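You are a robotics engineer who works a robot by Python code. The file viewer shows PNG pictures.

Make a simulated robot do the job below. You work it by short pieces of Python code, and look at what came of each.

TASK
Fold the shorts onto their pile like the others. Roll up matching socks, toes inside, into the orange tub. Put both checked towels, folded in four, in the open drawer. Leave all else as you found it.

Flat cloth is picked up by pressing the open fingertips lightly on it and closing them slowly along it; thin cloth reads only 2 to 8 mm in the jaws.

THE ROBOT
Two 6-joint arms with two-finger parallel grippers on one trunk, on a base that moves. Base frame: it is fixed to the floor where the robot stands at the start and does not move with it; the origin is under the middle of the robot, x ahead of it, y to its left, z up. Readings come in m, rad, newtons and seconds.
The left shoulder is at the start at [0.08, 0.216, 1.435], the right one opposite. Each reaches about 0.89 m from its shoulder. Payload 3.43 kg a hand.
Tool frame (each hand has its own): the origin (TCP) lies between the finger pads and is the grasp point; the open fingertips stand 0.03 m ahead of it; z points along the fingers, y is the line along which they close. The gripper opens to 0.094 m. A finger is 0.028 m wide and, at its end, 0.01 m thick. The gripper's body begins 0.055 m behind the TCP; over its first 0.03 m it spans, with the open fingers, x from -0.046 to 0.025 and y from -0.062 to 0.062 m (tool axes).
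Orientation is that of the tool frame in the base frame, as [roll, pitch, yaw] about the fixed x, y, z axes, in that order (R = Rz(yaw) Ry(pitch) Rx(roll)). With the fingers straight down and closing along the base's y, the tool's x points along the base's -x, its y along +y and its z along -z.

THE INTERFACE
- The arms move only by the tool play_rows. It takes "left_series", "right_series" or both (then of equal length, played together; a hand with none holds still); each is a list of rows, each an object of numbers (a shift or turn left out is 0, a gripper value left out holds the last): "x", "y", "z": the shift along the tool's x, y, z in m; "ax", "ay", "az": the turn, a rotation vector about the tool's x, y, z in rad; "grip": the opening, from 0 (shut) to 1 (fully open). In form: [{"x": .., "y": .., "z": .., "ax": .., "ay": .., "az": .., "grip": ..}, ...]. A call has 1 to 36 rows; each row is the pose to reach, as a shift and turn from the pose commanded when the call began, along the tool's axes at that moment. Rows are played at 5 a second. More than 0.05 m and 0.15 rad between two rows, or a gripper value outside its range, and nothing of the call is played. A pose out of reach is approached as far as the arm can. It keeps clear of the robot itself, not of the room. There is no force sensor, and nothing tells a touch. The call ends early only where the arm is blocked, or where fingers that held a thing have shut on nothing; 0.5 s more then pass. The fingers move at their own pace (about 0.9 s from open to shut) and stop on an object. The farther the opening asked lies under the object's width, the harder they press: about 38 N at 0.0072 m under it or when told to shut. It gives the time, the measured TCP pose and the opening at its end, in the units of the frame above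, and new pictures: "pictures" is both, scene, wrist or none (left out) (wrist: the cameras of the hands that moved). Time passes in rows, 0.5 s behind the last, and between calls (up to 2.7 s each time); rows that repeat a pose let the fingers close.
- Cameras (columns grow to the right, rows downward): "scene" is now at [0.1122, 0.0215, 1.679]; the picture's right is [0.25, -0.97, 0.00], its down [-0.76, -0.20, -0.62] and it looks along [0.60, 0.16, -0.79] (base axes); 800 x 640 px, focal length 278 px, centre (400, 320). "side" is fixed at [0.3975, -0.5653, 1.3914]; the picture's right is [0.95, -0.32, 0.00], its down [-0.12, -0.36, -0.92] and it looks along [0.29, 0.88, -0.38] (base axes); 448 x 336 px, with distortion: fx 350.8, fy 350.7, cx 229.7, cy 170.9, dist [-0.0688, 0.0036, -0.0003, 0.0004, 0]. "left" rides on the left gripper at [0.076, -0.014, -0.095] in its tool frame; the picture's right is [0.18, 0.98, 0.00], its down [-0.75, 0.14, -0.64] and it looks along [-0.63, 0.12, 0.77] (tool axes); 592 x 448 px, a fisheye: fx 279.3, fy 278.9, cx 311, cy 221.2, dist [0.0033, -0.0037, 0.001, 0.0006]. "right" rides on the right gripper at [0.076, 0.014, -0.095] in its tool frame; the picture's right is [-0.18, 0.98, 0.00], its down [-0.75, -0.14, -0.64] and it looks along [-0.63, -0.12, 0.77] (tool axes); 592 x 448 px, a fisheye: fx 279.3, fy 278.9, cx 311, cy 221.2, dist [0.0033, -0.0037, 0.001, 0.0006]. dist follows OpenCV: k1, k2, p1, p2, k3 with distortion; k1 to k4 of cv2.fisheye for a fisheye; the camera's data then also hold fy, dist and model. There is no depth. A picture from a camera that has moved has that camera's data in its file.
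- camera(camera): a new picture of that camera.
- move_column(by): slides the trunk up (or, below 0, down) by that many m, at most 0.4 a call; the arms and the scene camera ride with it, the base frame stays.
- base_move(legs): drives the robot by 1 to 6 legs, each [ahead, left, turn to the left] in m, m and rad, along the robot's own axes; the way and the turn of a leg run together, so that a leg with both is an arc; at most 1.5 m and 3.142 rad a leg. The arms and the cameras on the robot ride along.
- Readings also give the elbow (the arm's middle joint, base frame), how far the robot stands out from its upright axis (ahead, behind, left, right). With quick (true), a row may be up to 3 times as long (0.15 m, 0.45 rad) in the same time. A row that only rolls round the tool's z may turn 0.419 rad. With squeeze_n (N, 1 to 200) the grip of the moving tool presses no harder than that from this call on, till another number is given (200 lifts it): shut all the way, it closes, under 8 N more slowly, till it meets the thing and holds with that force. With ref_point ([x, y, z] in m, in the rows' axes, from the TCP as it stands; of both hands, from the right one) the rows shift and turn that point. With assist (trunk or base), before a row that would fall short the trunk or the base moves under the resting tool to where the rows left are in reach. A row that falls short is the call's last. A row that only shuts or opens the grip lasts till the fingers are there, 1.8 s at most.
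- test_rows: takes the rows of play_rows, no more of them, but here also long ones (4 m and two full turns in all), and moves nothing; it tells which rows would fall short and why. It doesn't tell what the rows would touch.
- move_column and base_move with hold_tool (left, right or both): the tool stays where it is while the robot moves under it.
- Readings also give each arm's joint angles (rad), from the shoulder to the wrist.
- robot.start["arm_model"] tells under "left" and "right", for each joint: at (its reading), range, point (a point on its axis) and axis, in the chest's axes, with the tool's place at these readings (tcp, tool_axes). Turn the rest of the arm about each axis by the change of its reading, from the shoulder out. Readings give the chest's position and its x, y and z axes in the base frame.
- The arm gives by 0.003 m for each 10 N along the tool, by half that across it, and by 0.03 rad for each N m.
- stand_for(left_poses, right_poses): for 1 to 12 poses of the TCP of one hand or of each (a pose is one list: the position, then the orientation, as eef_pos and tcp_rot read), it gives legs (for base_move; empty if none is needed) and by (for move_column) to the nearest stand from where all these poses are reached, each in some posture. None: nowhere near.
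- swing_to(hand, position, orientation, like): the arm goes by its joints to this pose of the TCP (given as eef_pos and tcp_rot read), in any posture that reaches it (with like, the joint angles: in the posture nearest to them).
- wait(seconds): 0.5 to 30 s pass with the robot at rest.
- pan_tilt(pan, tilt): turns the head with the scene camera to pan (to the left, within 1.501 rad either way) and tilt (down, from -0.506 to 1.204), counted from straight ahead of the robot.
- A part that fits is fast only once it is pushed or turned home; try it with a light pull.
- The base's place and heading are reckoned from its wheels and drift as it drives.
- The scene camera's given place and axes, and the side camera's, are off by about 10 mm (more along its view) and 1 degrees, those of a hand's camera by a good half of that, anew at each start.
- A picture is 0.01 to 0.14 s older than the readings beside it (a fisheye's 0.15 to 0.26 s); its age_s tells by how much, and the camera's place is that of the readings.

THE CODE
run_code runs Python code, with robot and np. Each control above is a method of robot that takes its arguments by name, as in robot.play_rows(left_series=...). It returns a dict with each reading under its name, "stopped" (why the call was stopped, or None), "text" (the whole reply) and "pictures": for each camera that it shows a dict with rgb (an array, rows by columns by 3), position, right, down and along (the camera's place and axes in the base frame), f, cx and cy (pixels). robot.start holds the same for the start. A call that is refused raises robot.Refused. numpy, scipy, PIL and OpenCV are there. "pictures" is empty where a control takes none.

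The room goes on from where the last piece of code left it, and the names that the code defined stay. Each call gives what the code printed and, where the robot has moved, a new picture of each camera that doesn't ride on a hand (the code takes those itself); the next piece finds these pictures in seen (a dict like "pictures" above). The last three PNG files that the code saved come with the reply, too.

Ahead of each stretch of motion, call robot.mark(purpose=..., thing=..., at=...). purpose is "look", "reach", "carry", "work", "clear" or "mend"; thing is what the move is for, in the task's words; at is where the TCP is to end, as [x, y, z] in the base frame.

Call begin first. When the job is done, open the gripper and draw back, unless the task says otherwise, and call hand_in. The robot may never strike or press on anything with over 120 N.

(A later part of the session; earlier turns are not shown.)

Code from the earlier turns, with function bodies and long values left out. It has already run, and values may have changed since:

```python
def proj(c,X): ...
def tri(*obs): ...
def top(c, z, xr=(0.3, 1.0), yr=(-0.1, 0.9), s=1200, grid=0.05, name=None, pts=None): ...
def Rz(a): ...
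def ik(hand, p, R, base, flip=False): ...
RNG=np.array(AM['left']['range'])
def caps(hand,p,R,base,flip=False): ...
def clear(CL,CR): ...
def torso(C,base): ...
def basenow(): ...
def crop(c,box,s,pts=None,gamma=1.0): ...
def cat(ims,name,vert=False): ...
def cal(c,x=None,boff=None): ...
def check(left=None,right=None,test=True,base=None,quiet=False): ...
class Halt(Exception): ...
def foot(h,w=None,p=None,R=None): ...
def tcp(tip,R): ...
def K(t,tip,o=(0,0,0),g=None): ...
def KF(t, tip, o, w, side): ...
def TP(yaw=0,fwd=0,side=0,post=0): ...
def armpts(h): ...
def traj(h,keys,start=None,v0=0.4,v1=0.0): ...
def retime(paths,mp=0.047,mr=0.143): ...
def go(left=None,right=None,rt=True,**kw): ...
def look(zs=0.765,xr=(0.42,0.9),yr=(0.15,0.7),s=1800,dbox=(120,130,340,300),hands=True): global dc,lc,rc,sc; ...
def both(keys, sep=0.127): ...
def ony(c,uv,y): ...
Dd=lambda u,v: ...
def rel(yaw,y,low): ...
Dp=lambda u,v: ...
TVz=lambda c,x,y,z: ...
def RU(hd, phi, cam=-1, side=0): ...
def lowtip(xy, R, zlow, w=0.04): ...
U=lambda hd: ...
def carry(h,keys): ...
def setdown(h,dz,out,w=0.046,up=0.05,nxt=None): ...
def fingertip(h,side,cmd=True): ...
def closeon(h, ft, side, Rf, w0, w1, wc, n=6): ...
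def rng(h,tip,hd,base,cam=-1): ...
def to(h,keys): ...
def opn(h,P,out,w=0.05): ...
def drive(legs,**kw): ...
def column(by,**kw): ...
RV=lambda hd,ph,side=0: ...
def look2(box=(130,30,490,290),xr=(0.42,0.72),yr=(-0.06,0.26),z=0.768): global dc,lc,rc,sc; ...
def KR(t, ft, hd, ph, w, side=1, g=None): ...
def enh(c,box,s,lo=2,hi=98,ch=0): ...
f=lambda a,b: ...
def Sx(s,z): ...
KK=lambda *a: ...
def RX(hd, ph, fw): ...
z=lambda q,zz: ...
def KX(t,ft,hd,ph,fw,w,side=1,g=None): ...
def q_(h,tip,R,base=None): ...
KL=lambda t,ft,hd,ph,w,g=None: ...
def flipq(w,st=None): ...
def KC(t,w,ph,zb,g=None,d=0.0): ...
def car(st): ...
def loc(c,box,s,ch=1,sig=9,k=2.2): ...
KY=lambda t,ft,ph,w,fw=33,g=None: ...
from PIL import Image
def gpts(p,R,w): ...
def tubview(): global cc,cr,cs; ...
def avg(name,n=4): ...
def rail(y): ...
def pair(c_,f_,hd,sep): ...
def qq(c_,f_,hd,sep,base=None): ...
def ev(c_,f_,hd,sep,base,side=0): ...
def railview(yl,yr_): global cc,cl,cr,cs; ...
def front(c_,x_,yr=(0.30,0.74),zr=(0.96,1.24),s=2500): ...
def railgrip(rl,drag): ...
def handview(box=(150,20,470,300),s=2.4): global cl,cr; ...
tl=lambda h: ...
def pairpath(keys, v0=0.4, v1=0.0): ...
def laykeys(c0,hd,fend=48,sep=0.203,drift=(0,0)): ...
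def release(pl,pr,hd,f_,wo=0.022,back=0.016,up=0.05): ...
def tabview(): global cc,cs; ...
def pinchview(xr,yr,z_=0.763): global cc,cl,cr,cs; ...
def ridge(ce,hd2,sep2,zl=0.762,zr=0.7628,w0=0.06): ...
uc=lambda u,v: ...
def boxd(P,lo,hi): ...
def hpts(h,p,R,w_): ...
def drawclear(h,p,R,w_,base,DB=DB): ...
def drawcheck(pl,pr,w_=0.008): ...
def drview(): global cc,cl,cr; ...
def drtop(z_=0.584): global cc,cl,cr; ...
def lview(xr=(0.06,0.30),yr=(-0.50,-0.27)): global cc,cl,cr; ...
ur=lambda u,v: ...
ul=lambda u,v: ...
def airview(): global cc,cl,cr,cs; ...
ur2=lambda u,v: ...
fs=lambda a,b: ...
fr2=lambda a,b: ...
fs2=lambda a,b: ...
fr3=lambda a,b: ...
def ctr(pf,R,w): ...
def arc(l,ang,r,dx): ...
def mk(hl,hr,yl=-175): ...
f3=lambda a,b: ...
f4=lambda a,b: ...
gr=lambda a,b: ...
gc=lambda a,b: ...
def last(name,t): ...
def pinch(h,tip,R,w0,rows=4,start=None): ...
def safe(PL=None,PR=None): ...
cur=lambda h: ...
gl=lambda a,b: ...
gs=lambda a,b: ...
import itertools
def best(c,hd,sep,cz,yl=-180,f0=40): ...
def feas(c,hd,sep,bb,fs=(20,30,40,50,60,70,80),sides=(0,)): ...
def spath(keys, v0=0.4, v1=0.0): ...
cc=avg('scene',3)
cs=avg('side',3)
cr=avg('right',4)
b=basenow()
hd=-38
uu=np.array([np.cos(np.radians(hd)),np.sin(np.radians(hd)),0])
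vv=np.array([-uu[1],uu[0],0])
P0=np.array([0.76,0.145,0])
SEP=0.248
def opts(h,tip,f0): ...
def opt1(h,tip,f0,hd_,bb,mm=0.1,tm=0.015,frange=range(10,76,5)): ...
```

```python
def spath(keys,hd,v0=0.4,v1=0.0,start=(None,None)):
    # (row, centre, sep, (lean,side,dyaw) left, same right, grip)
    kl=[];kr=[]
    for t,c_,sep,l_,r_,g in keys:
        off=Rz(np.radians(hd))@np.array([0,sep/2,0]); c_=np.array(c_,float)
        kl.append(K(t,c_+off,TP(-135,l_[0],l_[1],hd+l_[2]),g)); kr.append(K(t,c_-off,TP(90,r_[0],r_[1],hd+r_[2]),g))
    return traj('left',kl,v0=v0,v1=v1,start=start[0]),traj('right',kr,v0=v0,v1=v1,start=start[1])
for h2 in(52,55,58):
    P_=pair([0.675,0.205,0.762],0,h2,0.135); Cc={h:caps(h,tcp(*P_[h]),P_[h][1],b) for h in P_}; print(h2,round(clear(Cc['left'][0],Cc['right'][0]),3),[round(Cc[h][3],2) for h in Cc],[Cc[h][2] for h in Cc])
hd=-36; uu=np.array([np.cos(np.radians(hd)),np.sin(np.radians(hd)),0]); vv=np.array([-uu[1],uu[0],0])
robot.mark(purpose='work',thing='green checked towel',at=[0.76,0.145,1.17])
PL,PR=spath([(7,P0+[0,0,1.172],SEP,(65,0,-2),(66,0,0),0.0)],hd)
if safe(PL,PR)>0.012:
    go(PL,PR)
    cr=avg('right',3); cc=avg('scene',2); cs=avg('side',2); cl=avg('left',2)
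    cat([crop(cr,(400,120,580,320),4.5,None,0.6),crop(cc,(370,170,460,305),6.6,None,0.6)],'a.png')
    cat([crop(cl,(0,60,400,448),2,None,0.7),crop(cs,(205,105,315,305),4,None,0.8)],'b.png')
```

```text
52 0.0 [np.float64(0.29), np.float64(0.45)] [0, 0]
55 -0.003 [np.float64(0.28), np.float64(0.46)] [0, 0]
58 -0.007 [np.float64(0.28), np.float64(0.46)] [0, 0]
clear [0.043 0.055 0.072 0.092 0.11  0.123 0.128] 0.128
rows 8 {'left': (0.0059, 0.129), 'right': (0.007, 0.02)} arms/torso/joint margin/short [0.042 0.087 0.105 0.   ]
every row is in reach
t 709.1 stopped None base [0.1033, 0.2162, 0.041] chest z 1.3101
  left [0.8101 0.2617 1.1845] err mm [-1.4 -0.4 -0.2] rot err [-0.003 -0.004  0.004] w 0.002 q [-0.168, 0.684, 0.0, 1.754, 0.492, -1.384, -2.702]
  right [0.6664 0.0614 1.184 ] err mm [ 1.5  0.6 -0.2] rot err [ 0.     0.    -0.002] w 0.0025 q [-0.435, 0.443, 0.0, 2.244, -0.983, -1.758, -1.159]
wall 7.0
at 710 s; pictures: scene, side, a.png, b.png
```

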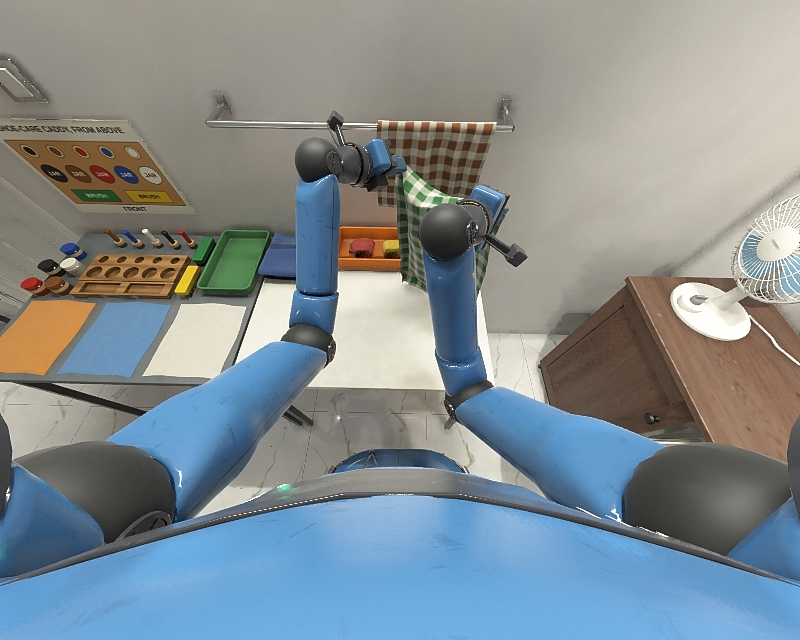

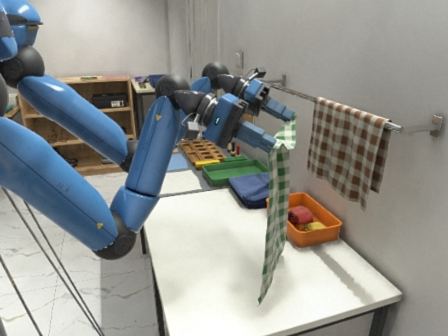

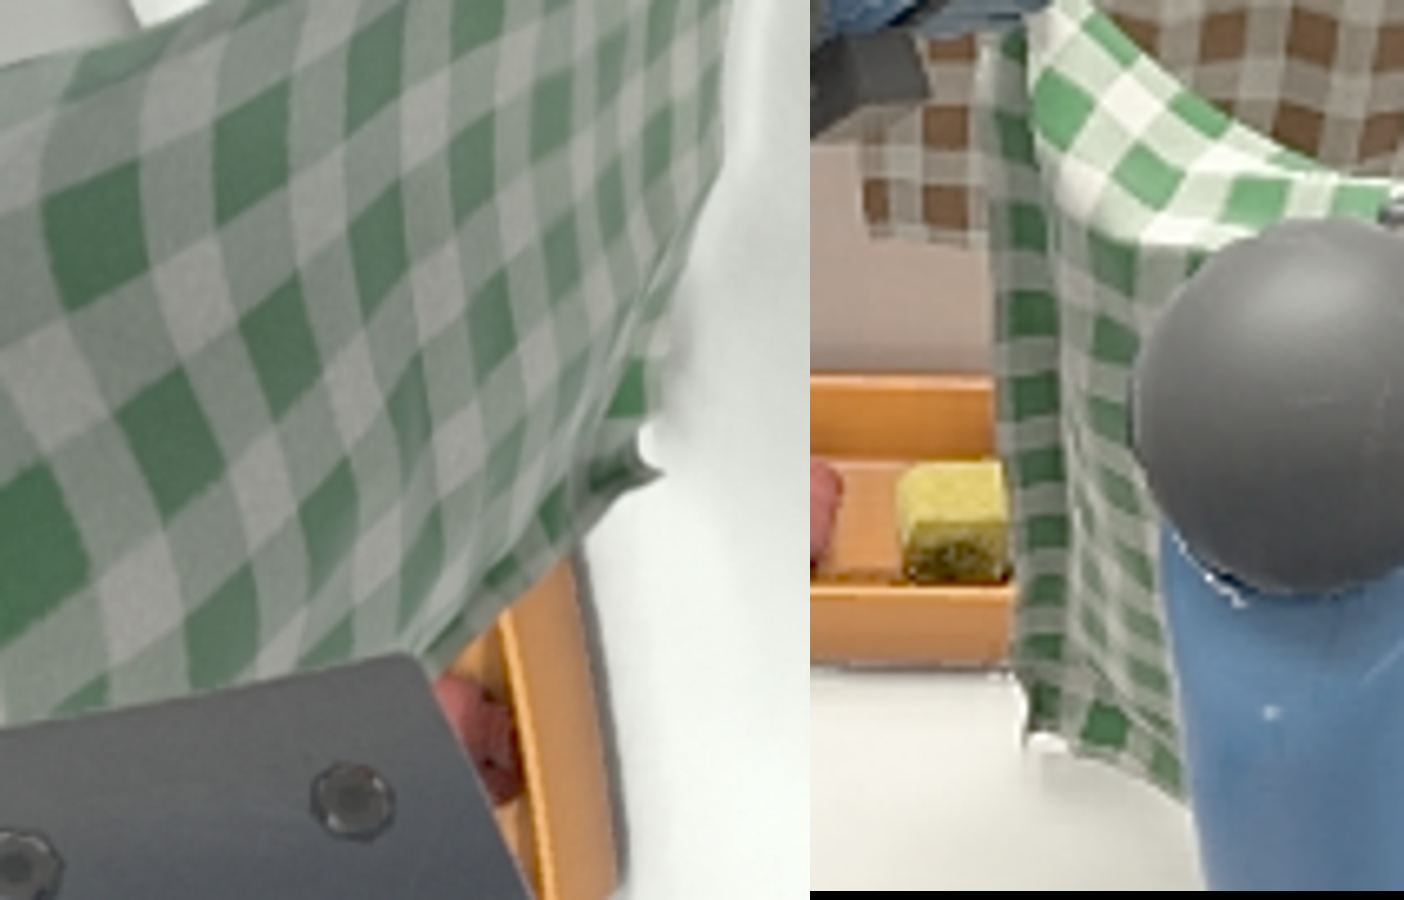

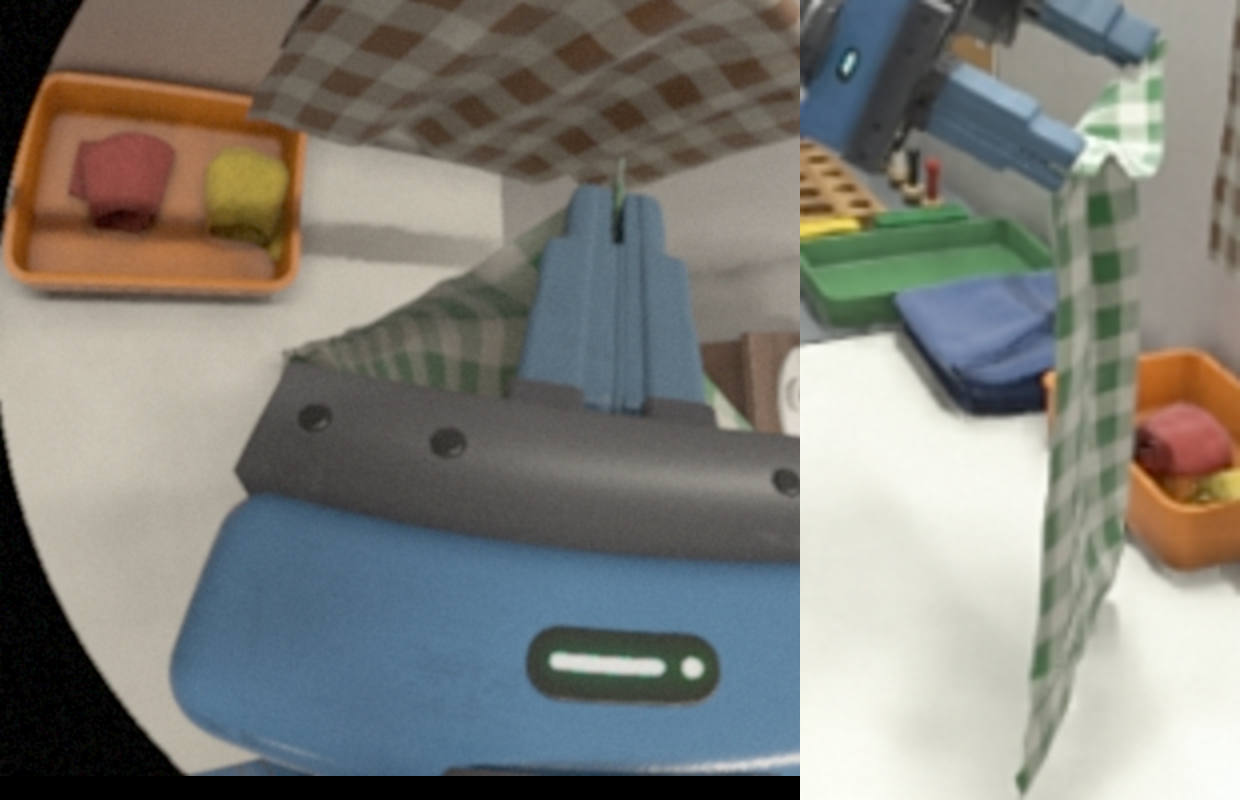

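```python
SEP=0.259
def cs_(s_,z_): return P0-s_*uu+[0,0,z_]
robot.mark(purpose='work',thing='green checked towel',at=list(map(float,cs_(0.228,0.942))))
PL,PR=spath([(3,cs_(0.010,1.158),SEP,(64,0,-2),(66,0,0),0.0),(6,cs_(0.056,1.122),SEP,(58,0,0),(63,0,0),0.0),(10,cs_(0.123,1.055),SEP,(50,0,0),(56,3,5),0.0),(14,cs_(0.185,0.988),SEP,(42,0,3),(42,14,8),0.0),(19,cs_(0.226,0.942),SEP,(35,0,6),(28,20,5),0.0)],hd)
if safe(PL,PR)>0.012:
    go(PL,PR)
    cr=avg('right',2); cc=avg('scene',2); cs=avg('side',2); cl=avg('left',2); ims=[]
    for c_ in(cl,cr,cc):
        top(cal(c_),0.761,(0.5,0.9),(-0.03,0.42),s=1300,name='t.png',grid=0.05); ims.append(Image.open('t.png').copy())
    cat(ims,'a.png'); crop(cs,(130,130,320,310),5,None,0.8).save('b.png')
```

```text
clear [0.129 0.132 0.135 0.133 0.127 0.123 0.123 0.127 0.132 0.136 0.142 0.151
 0.16  0.166 0.164 0.163 0.161 0.16  0.16 ] 0.16
rows 19 {'left': (0.0238, 0.044), 'right': (0.0236, 0.091)} arms/torso/joint margin/short [0.123 0.017 0.093 0.   ]
every row is in reach
t 714.1 stopped None base [0.1033, 0.2162, 0.041] chest z 1.3101
  left [0.6375 0.3907 0.9661] err mm [-0.9 -0.5 -0.5] rot err [ 0.005 -0.003 -0.   ] w 0.002 q [-0.009, 0.159, 0.0, 2.112, 0.309, -1.724, -2.782]
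  right [0.4855 0.1729 0.9666] err mm [ 1.2  0.3 -0.3] rot err [-0.     0.004  0.001] w 0.0022 q [-0.702, -0.141, 0.0, 2.468, -0.387, -1.84, -0.394]
wall 15.0
at 715 s; pictures: scene, side, t.png, a.png, b.png
```

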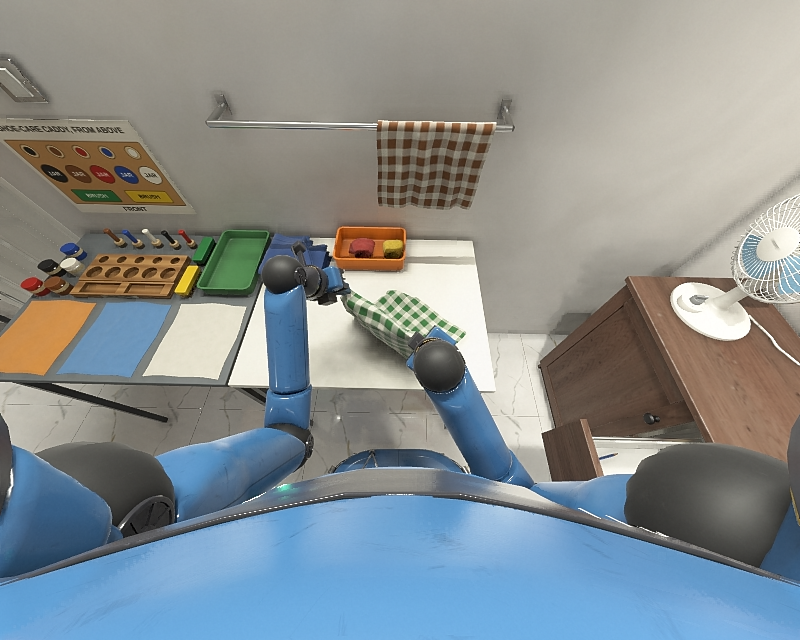

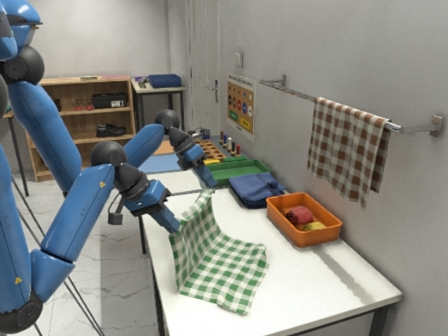

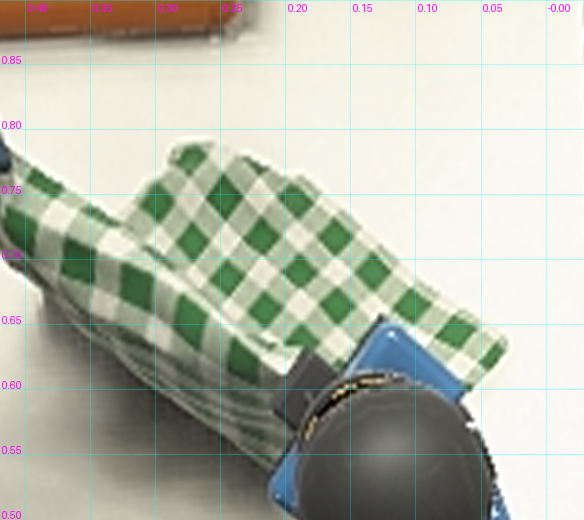

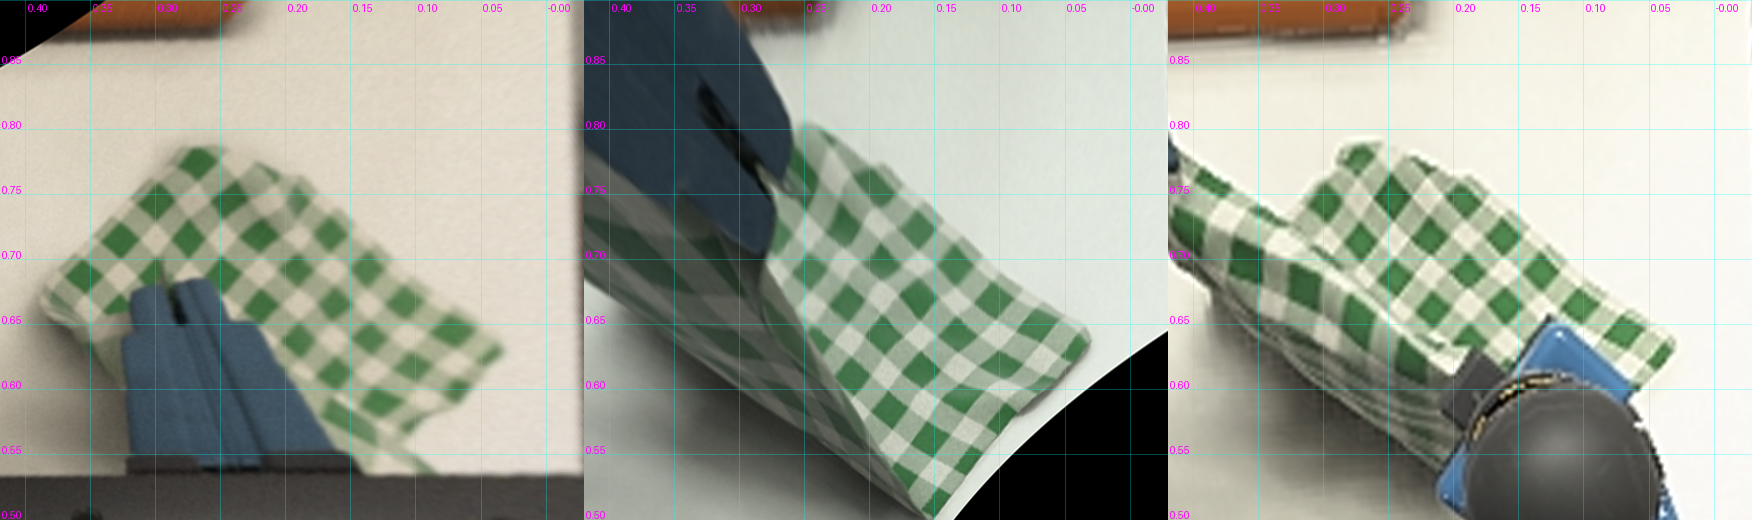

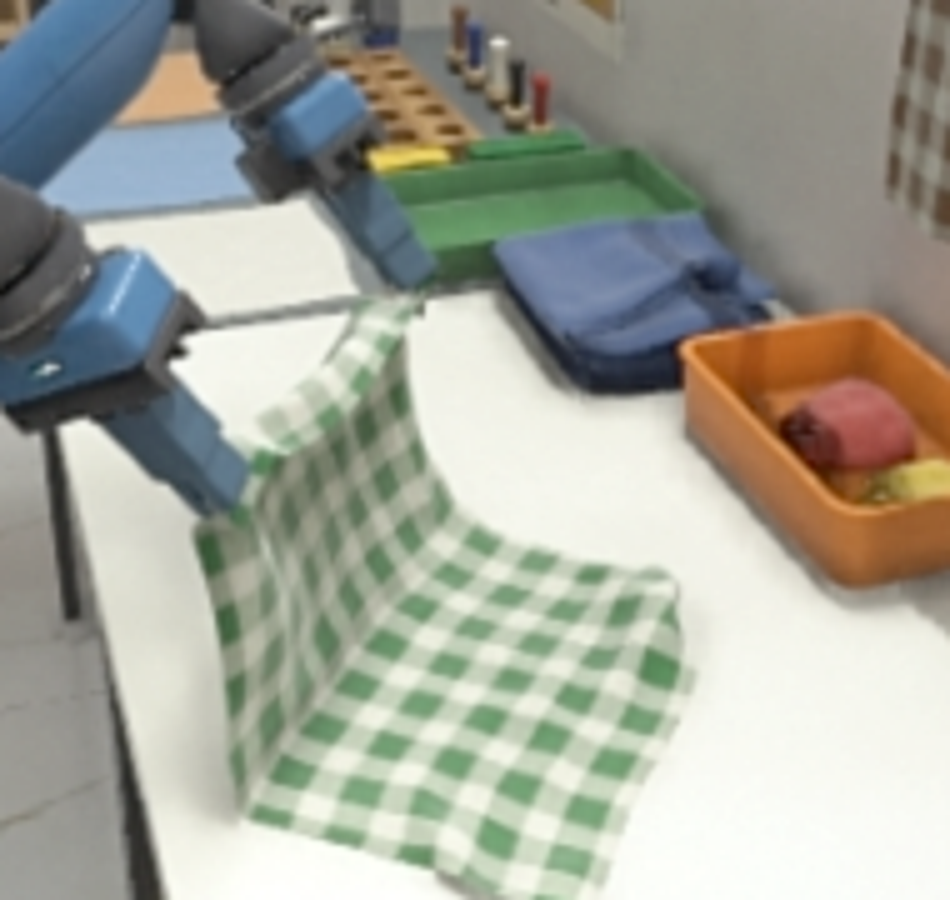

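```python
cr=avg('right',3); cc=avg('scene',3); cs=avg('side',3); cl=avg('left',3); ims=[]
for c_ in(cl,cr):
    top(cal(c_),0.761,(0.56,0.84),(0.0,0.36),s=2400,name='t.png',grid=0.02); ims.append(Image.open('t.png').copy())
cat(ims,'a.png')
cat([crop(cs,(225,225,285,275),12,None,0.8),crop(cc,(375,280,425,320),15,None,0.8)],'b.png')
```

```text
at 715 s; pictures: t.png, a.png, b.png
```

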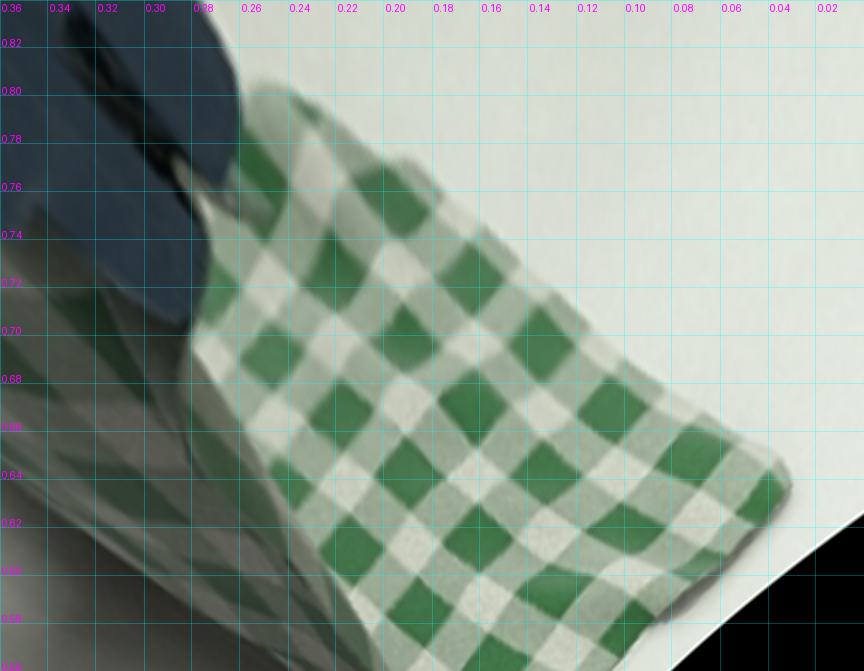

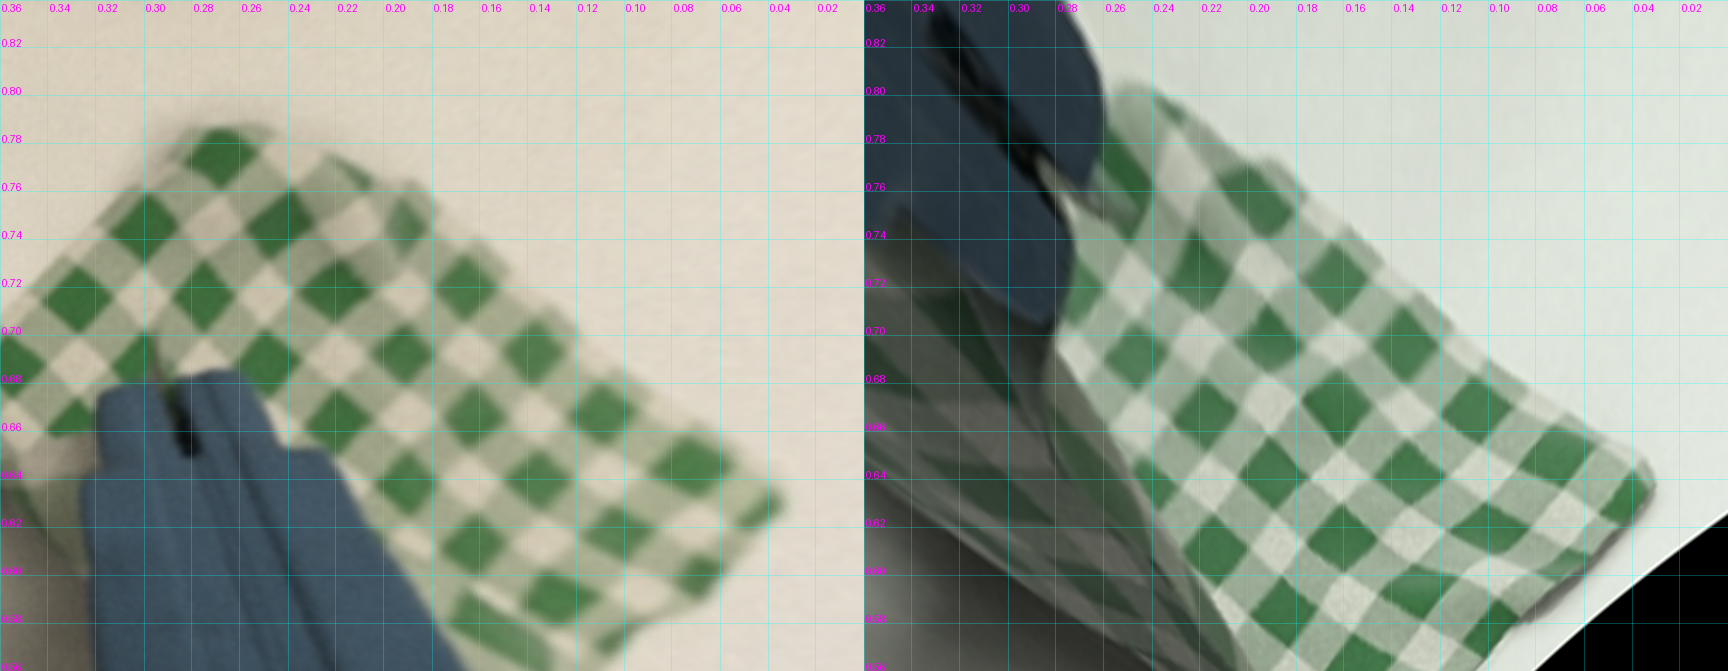

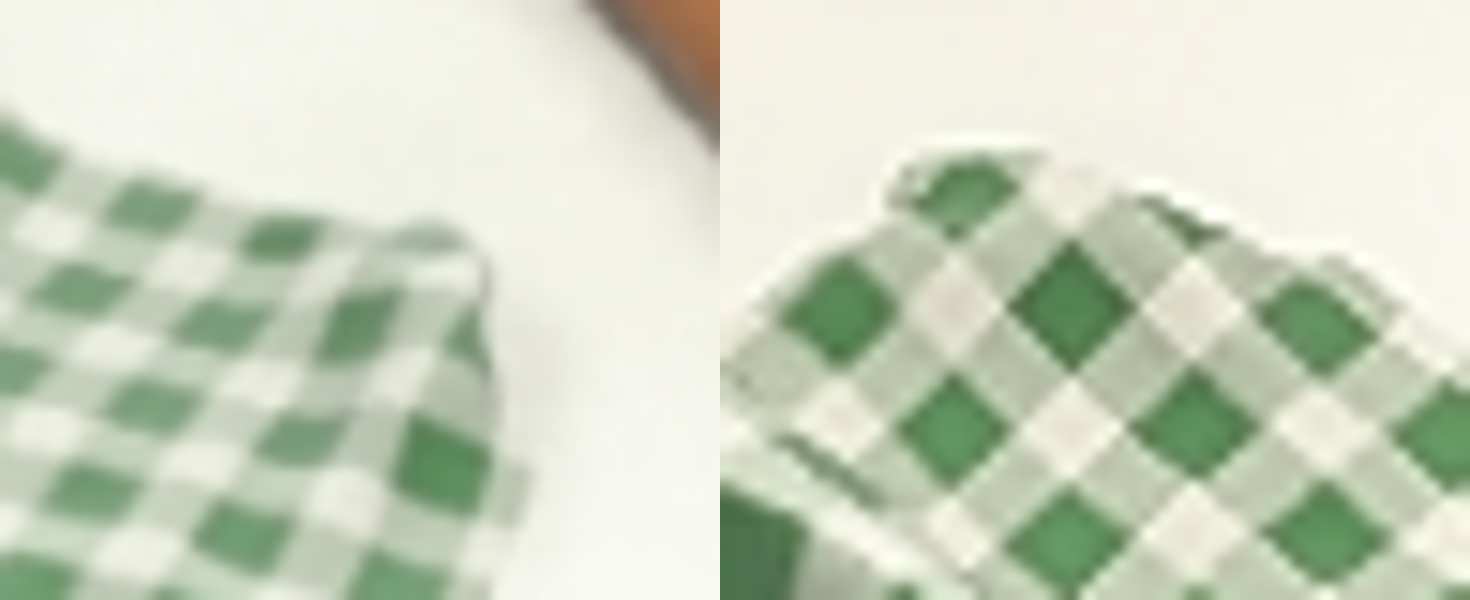

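```python
robot.mark(purpose='work',thing='green checked towel',at=[0.70,0.165,0.81])
PR=traj('right',[K(3,(0.504,0.171,0.917),TP(90,28,17,-33),0.0),K(6,(0.529,0.151,0.880),TP(90,27,11,-37),0.0),K(10,(0.566,0.117,0.830),TP(90,20,4,-42),0.0),K(14,(0.597,0.087,0.791),TP(90,13,0,-45),0.0),K(17,(0.609,0.076,0.776),TP(90,9,0,-45),0.0)])
PL=traj('left',[K(3,(0.671,0.370,0.933),TP(-138,33,0,-29),0.0),K(6,(0.704,0.340,0.895),TP(-145,29,0,-26),0.0),K(10,(0.747,0.299,0.839),TP(-158,24,0,-18),0.0),K(14,(0.781,0.266,0.801),TP(-172,20,0,-7),0.0),K(17,(0.794,0.253,0.789),TP(-180,18,0,0),0.0)])
print(np.round([np.linalg.norm((a[0]+.03*a[1][:,2])-(c[0]+.03*c[1][:,2])) for a,c in zip(PL,PR)],3))
if safe(PL,PR)>0.012:
    go(PL,PR)
    pinchview((0.46,0.88),(0.0,0.44))
    cat([crop(cl,(60,0,560,400),1.6,None,0.7),crop(cr,(100,0,592,400),1.6,None,0.7)],'c.png')
```

```text
[0.259 0.26  0.26  0.26  0.259 0.258 0.257 0.257 0.257 0.257 0.257 0.257
 0.257 0.257 0.257 0.256 0.256]
clear [0.157 0.152 0.147 0.143 0.131 0.12  0.112 0.105 0.097 0.091 0.086 0.082
 0.078 0.076 0.076 0.077 0.078] 0.078
rows 17 {'left': (0.022, 0.039), 'right': (0.0185, 0.049)} arms/torso/joint margin/short [0.076 0.018 0.112 0.   ]
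every row is in reach
t 718.4 stopped None base [0.1033, 0.2162, 0.041] chest z 1.3101
  left [0.7844 0.2528 0.8172] err mm [-0.3 -0.2 -0.3] rot err [-0.003 -0.009  0.004] w 0.002 q [-0.368, 0.681, 0.0, 0.88, -0.105, -1.255, -2.796]
  right [0.6065 0.0792 0.8055] err mm [ 0.8 -0.1 -0.1] rot err [ 0.     0.005 -0.004] w 0.0025 q [-0.199, 0.141, 0.0, 1.709, -0.136, -1.772, -0.571]
wall 16.3
at 718 s; pictures: scene, side, t.png, b.png, c.png
```

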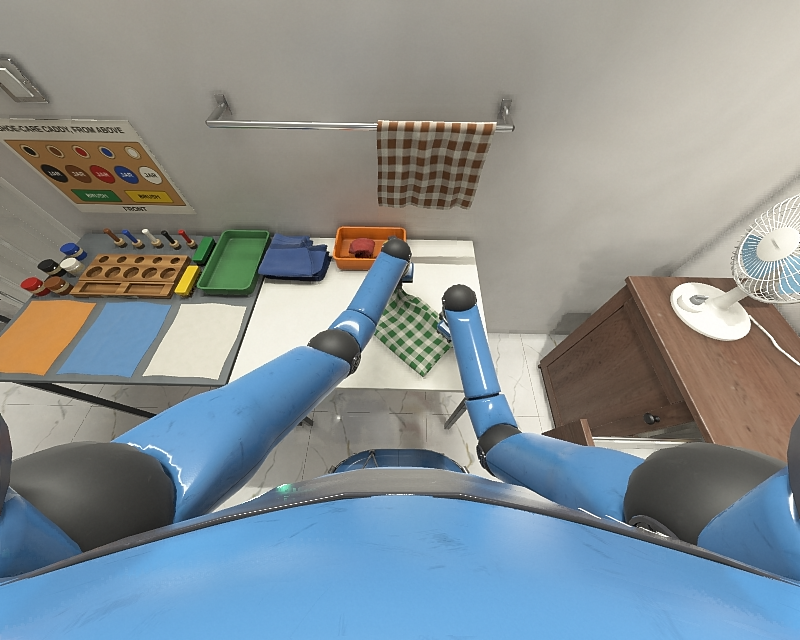

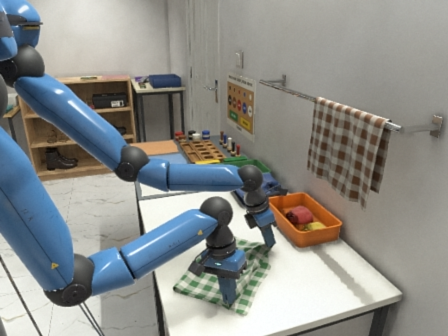

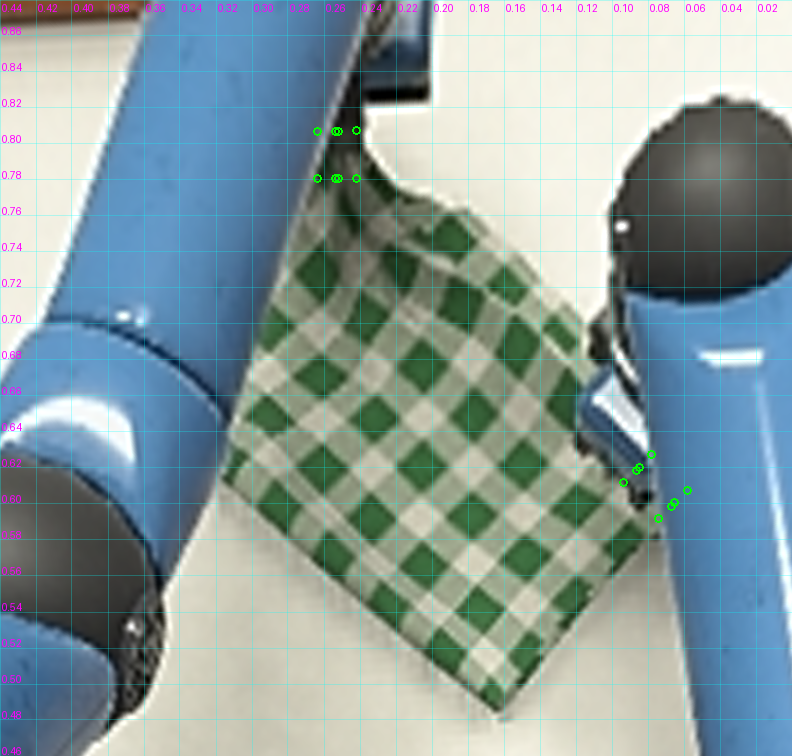

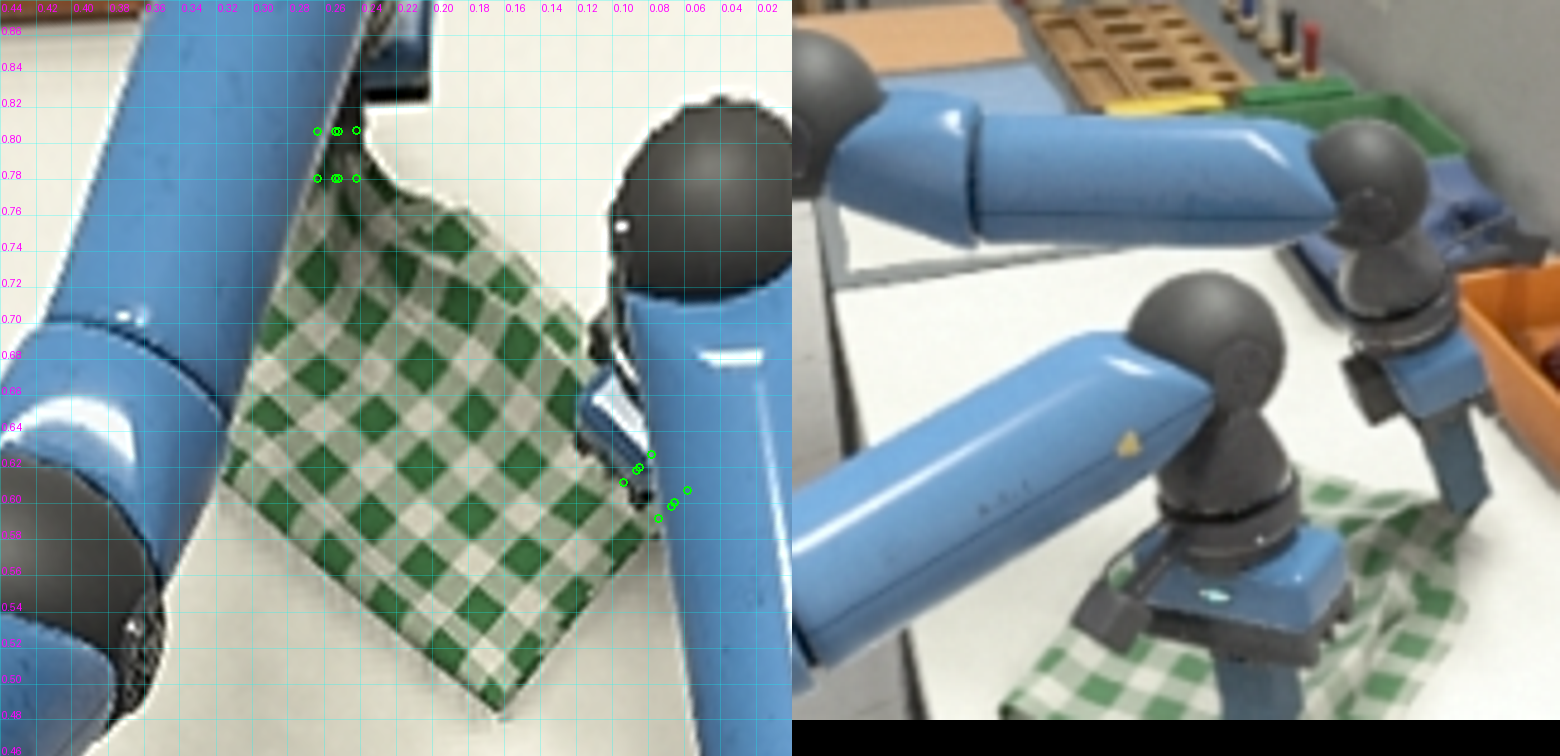

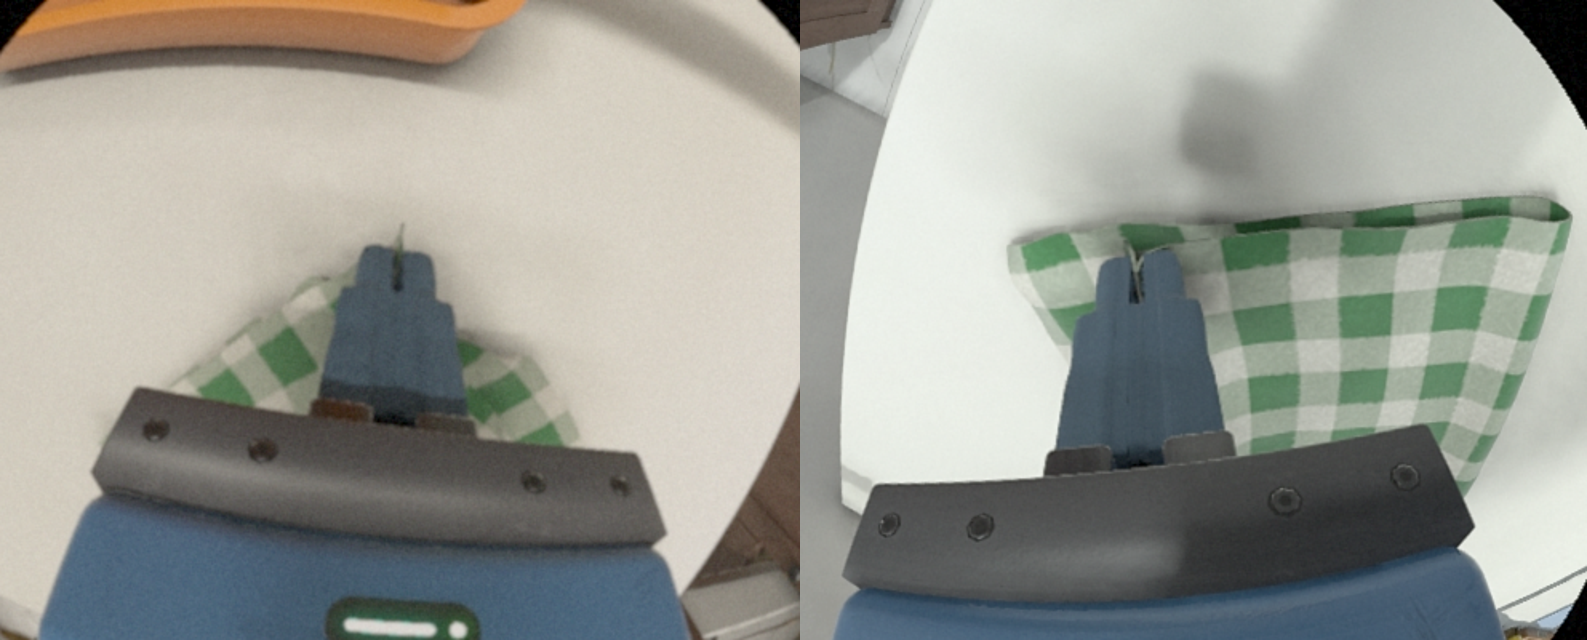

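```python
cr=avg('right',3); cl=avg('left',3); cc=avg('scene',3)
top(cal(cr),0.764,(0.46,0.68),(0.0,0.22),s=3800,name='t.png',grid=0.02); i1=Image.open('t.png').copy()
top(cal(cc),0.764,(0.56,0.80),(0.08,0.34),s=3400,name='t.png',grid=0.02); i2=Image.open('t.png').copy()
cat([i1,i2],'a.png')
cat([crop(cl,(170,130,440,290),3.4,None,0.7),crop(avg('side',3),(225,225,285,315),8,None,0.8)],'b.png')
```

```text
at 718 s; pictures: t.png, a.png, b.png
```

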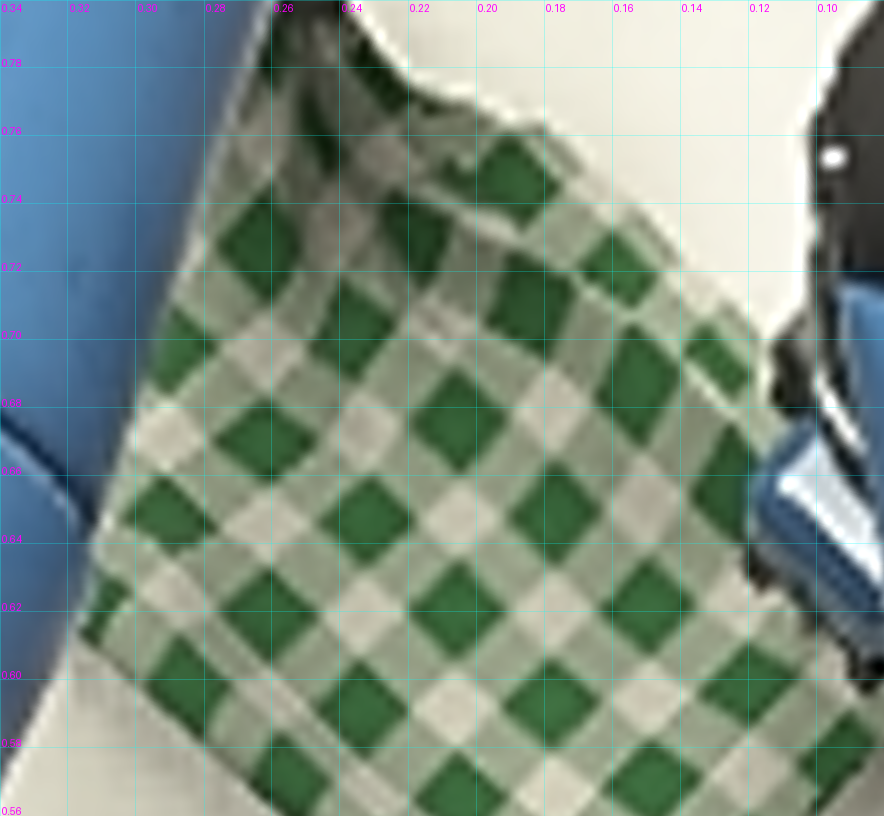

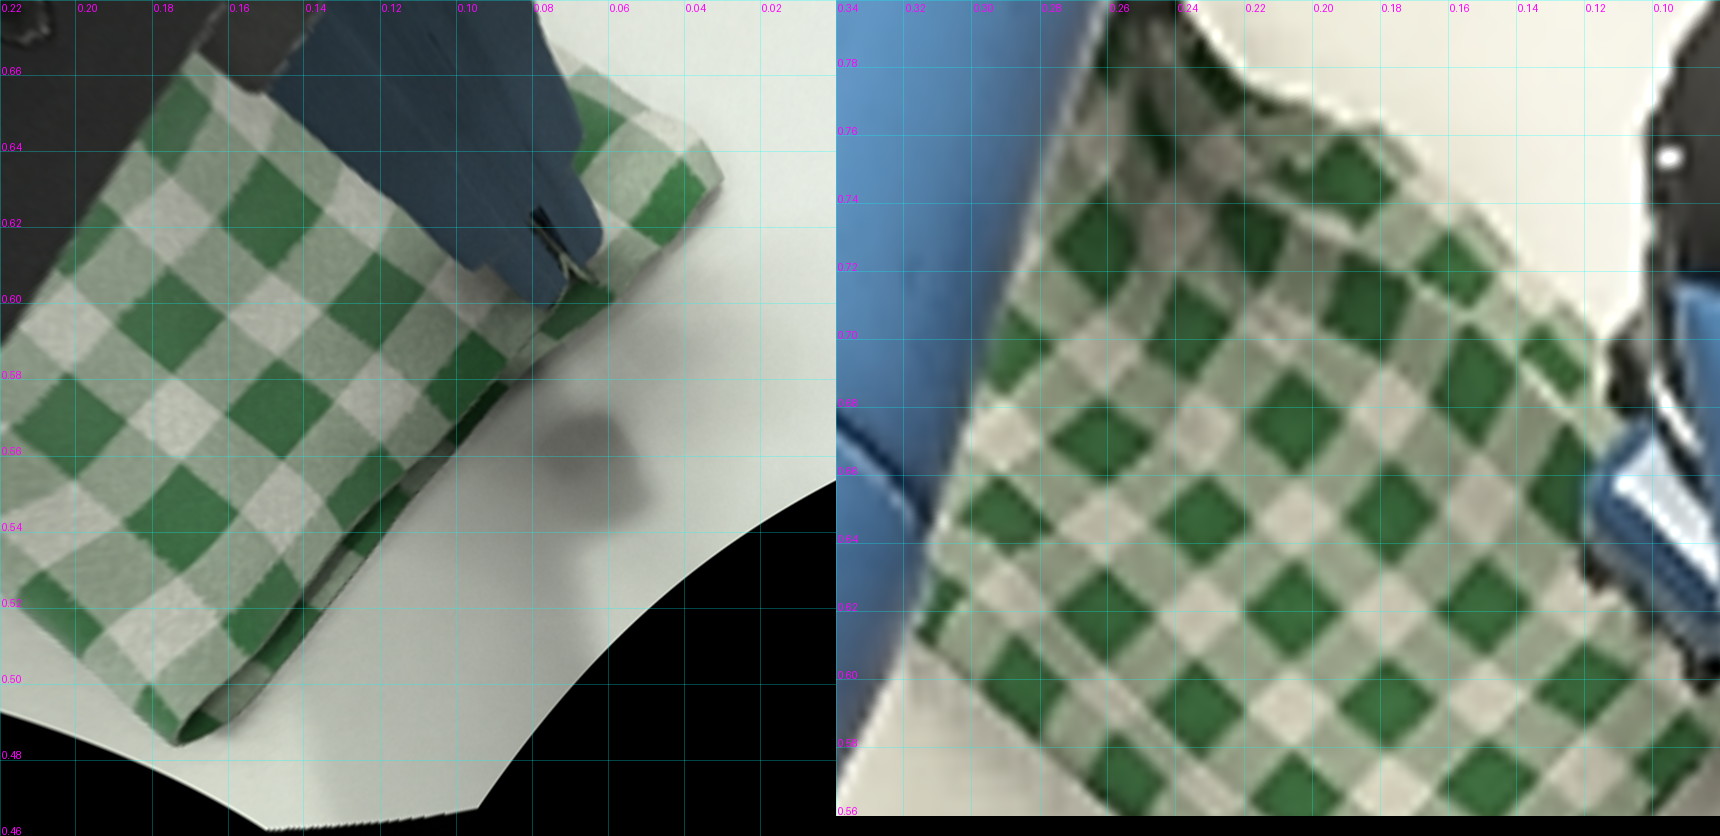

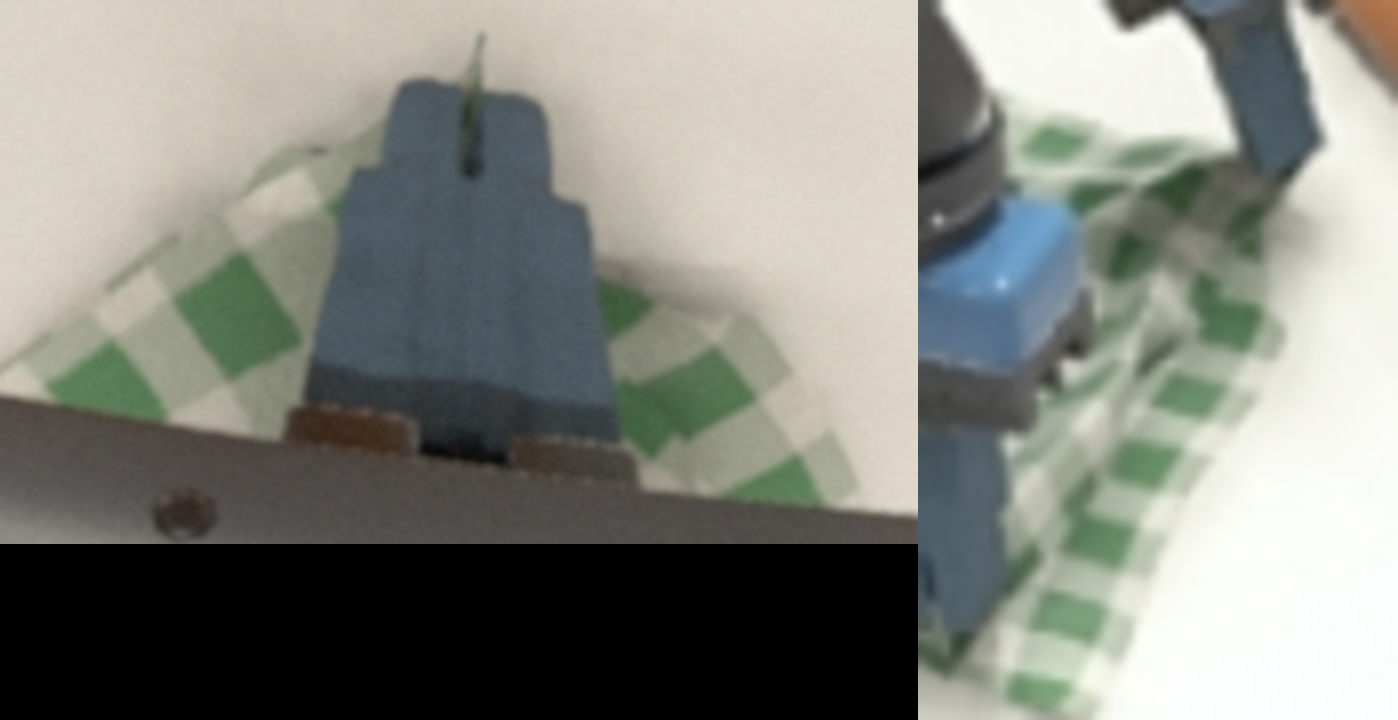

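```python
PR=traj('right',[K(5,(0.611,0.074,0.795),TP(90,28,0,-45),0.0)])
PL=traj('left',[K(5,(0.796,0.251,0.803),TP(-173,26,0,-7),0.0)])
def bandview():
    global cl,cr,cc,cs
    cr=avg('right',2); cl=avg('left',2); cc=avg('scene',3); cs=avg('side',3)
    top(cal(cc),0.764,(0.56,0.84),(0.04,0.34),s=2800,name='t.png',grid=0.02); i2=Image.open('t.png').copy()
    cat([i2,crop(cs,(215,225,285,320),8,None,0.8)],'a.png')
    cat([crop(cl,(120,110,460,300),2.4,None,0.7),crop(cr,(170,90,592,300),2.1,None,0.7)],'b.png')
if safe(PL,PR)>0.012:
    go(PL,PR); bandview()
```

```text
clear [0.073 0.066 0.057 0.05  0.047] 0.047
rows 5 {'left': (0.0035, 0.041), 'right': (0.0048, 0.092)} arms/torso/joint margin/short [0.047 0.038 0.194 0.   ]
every row is in reach
t 719.8 stopped None base [0.1033, 0.2162, 0.041] chest z 1.3101
  left [0.783  0.2525 0.8301] err mm [ 0.1 -0.1  0.1] rot err [ 0.002 -0.004 -0.003] w 0.002 q [-0.365, 0.571, 0.0, 1.082, -0.094, -1.204, -2.81]
  right [0.6014 0.0847 0.822 ] err mm [0.4 0.7 0.5] rot err [-0.003  0.006 -0.004] w 0.0022 q [-0.367, 0.054, 0.0, 1.799, -0.456, -1.66, -0.459]
wall 5.5
at 720 s; pictures: scene, side, t.png, a.png, b.png
```

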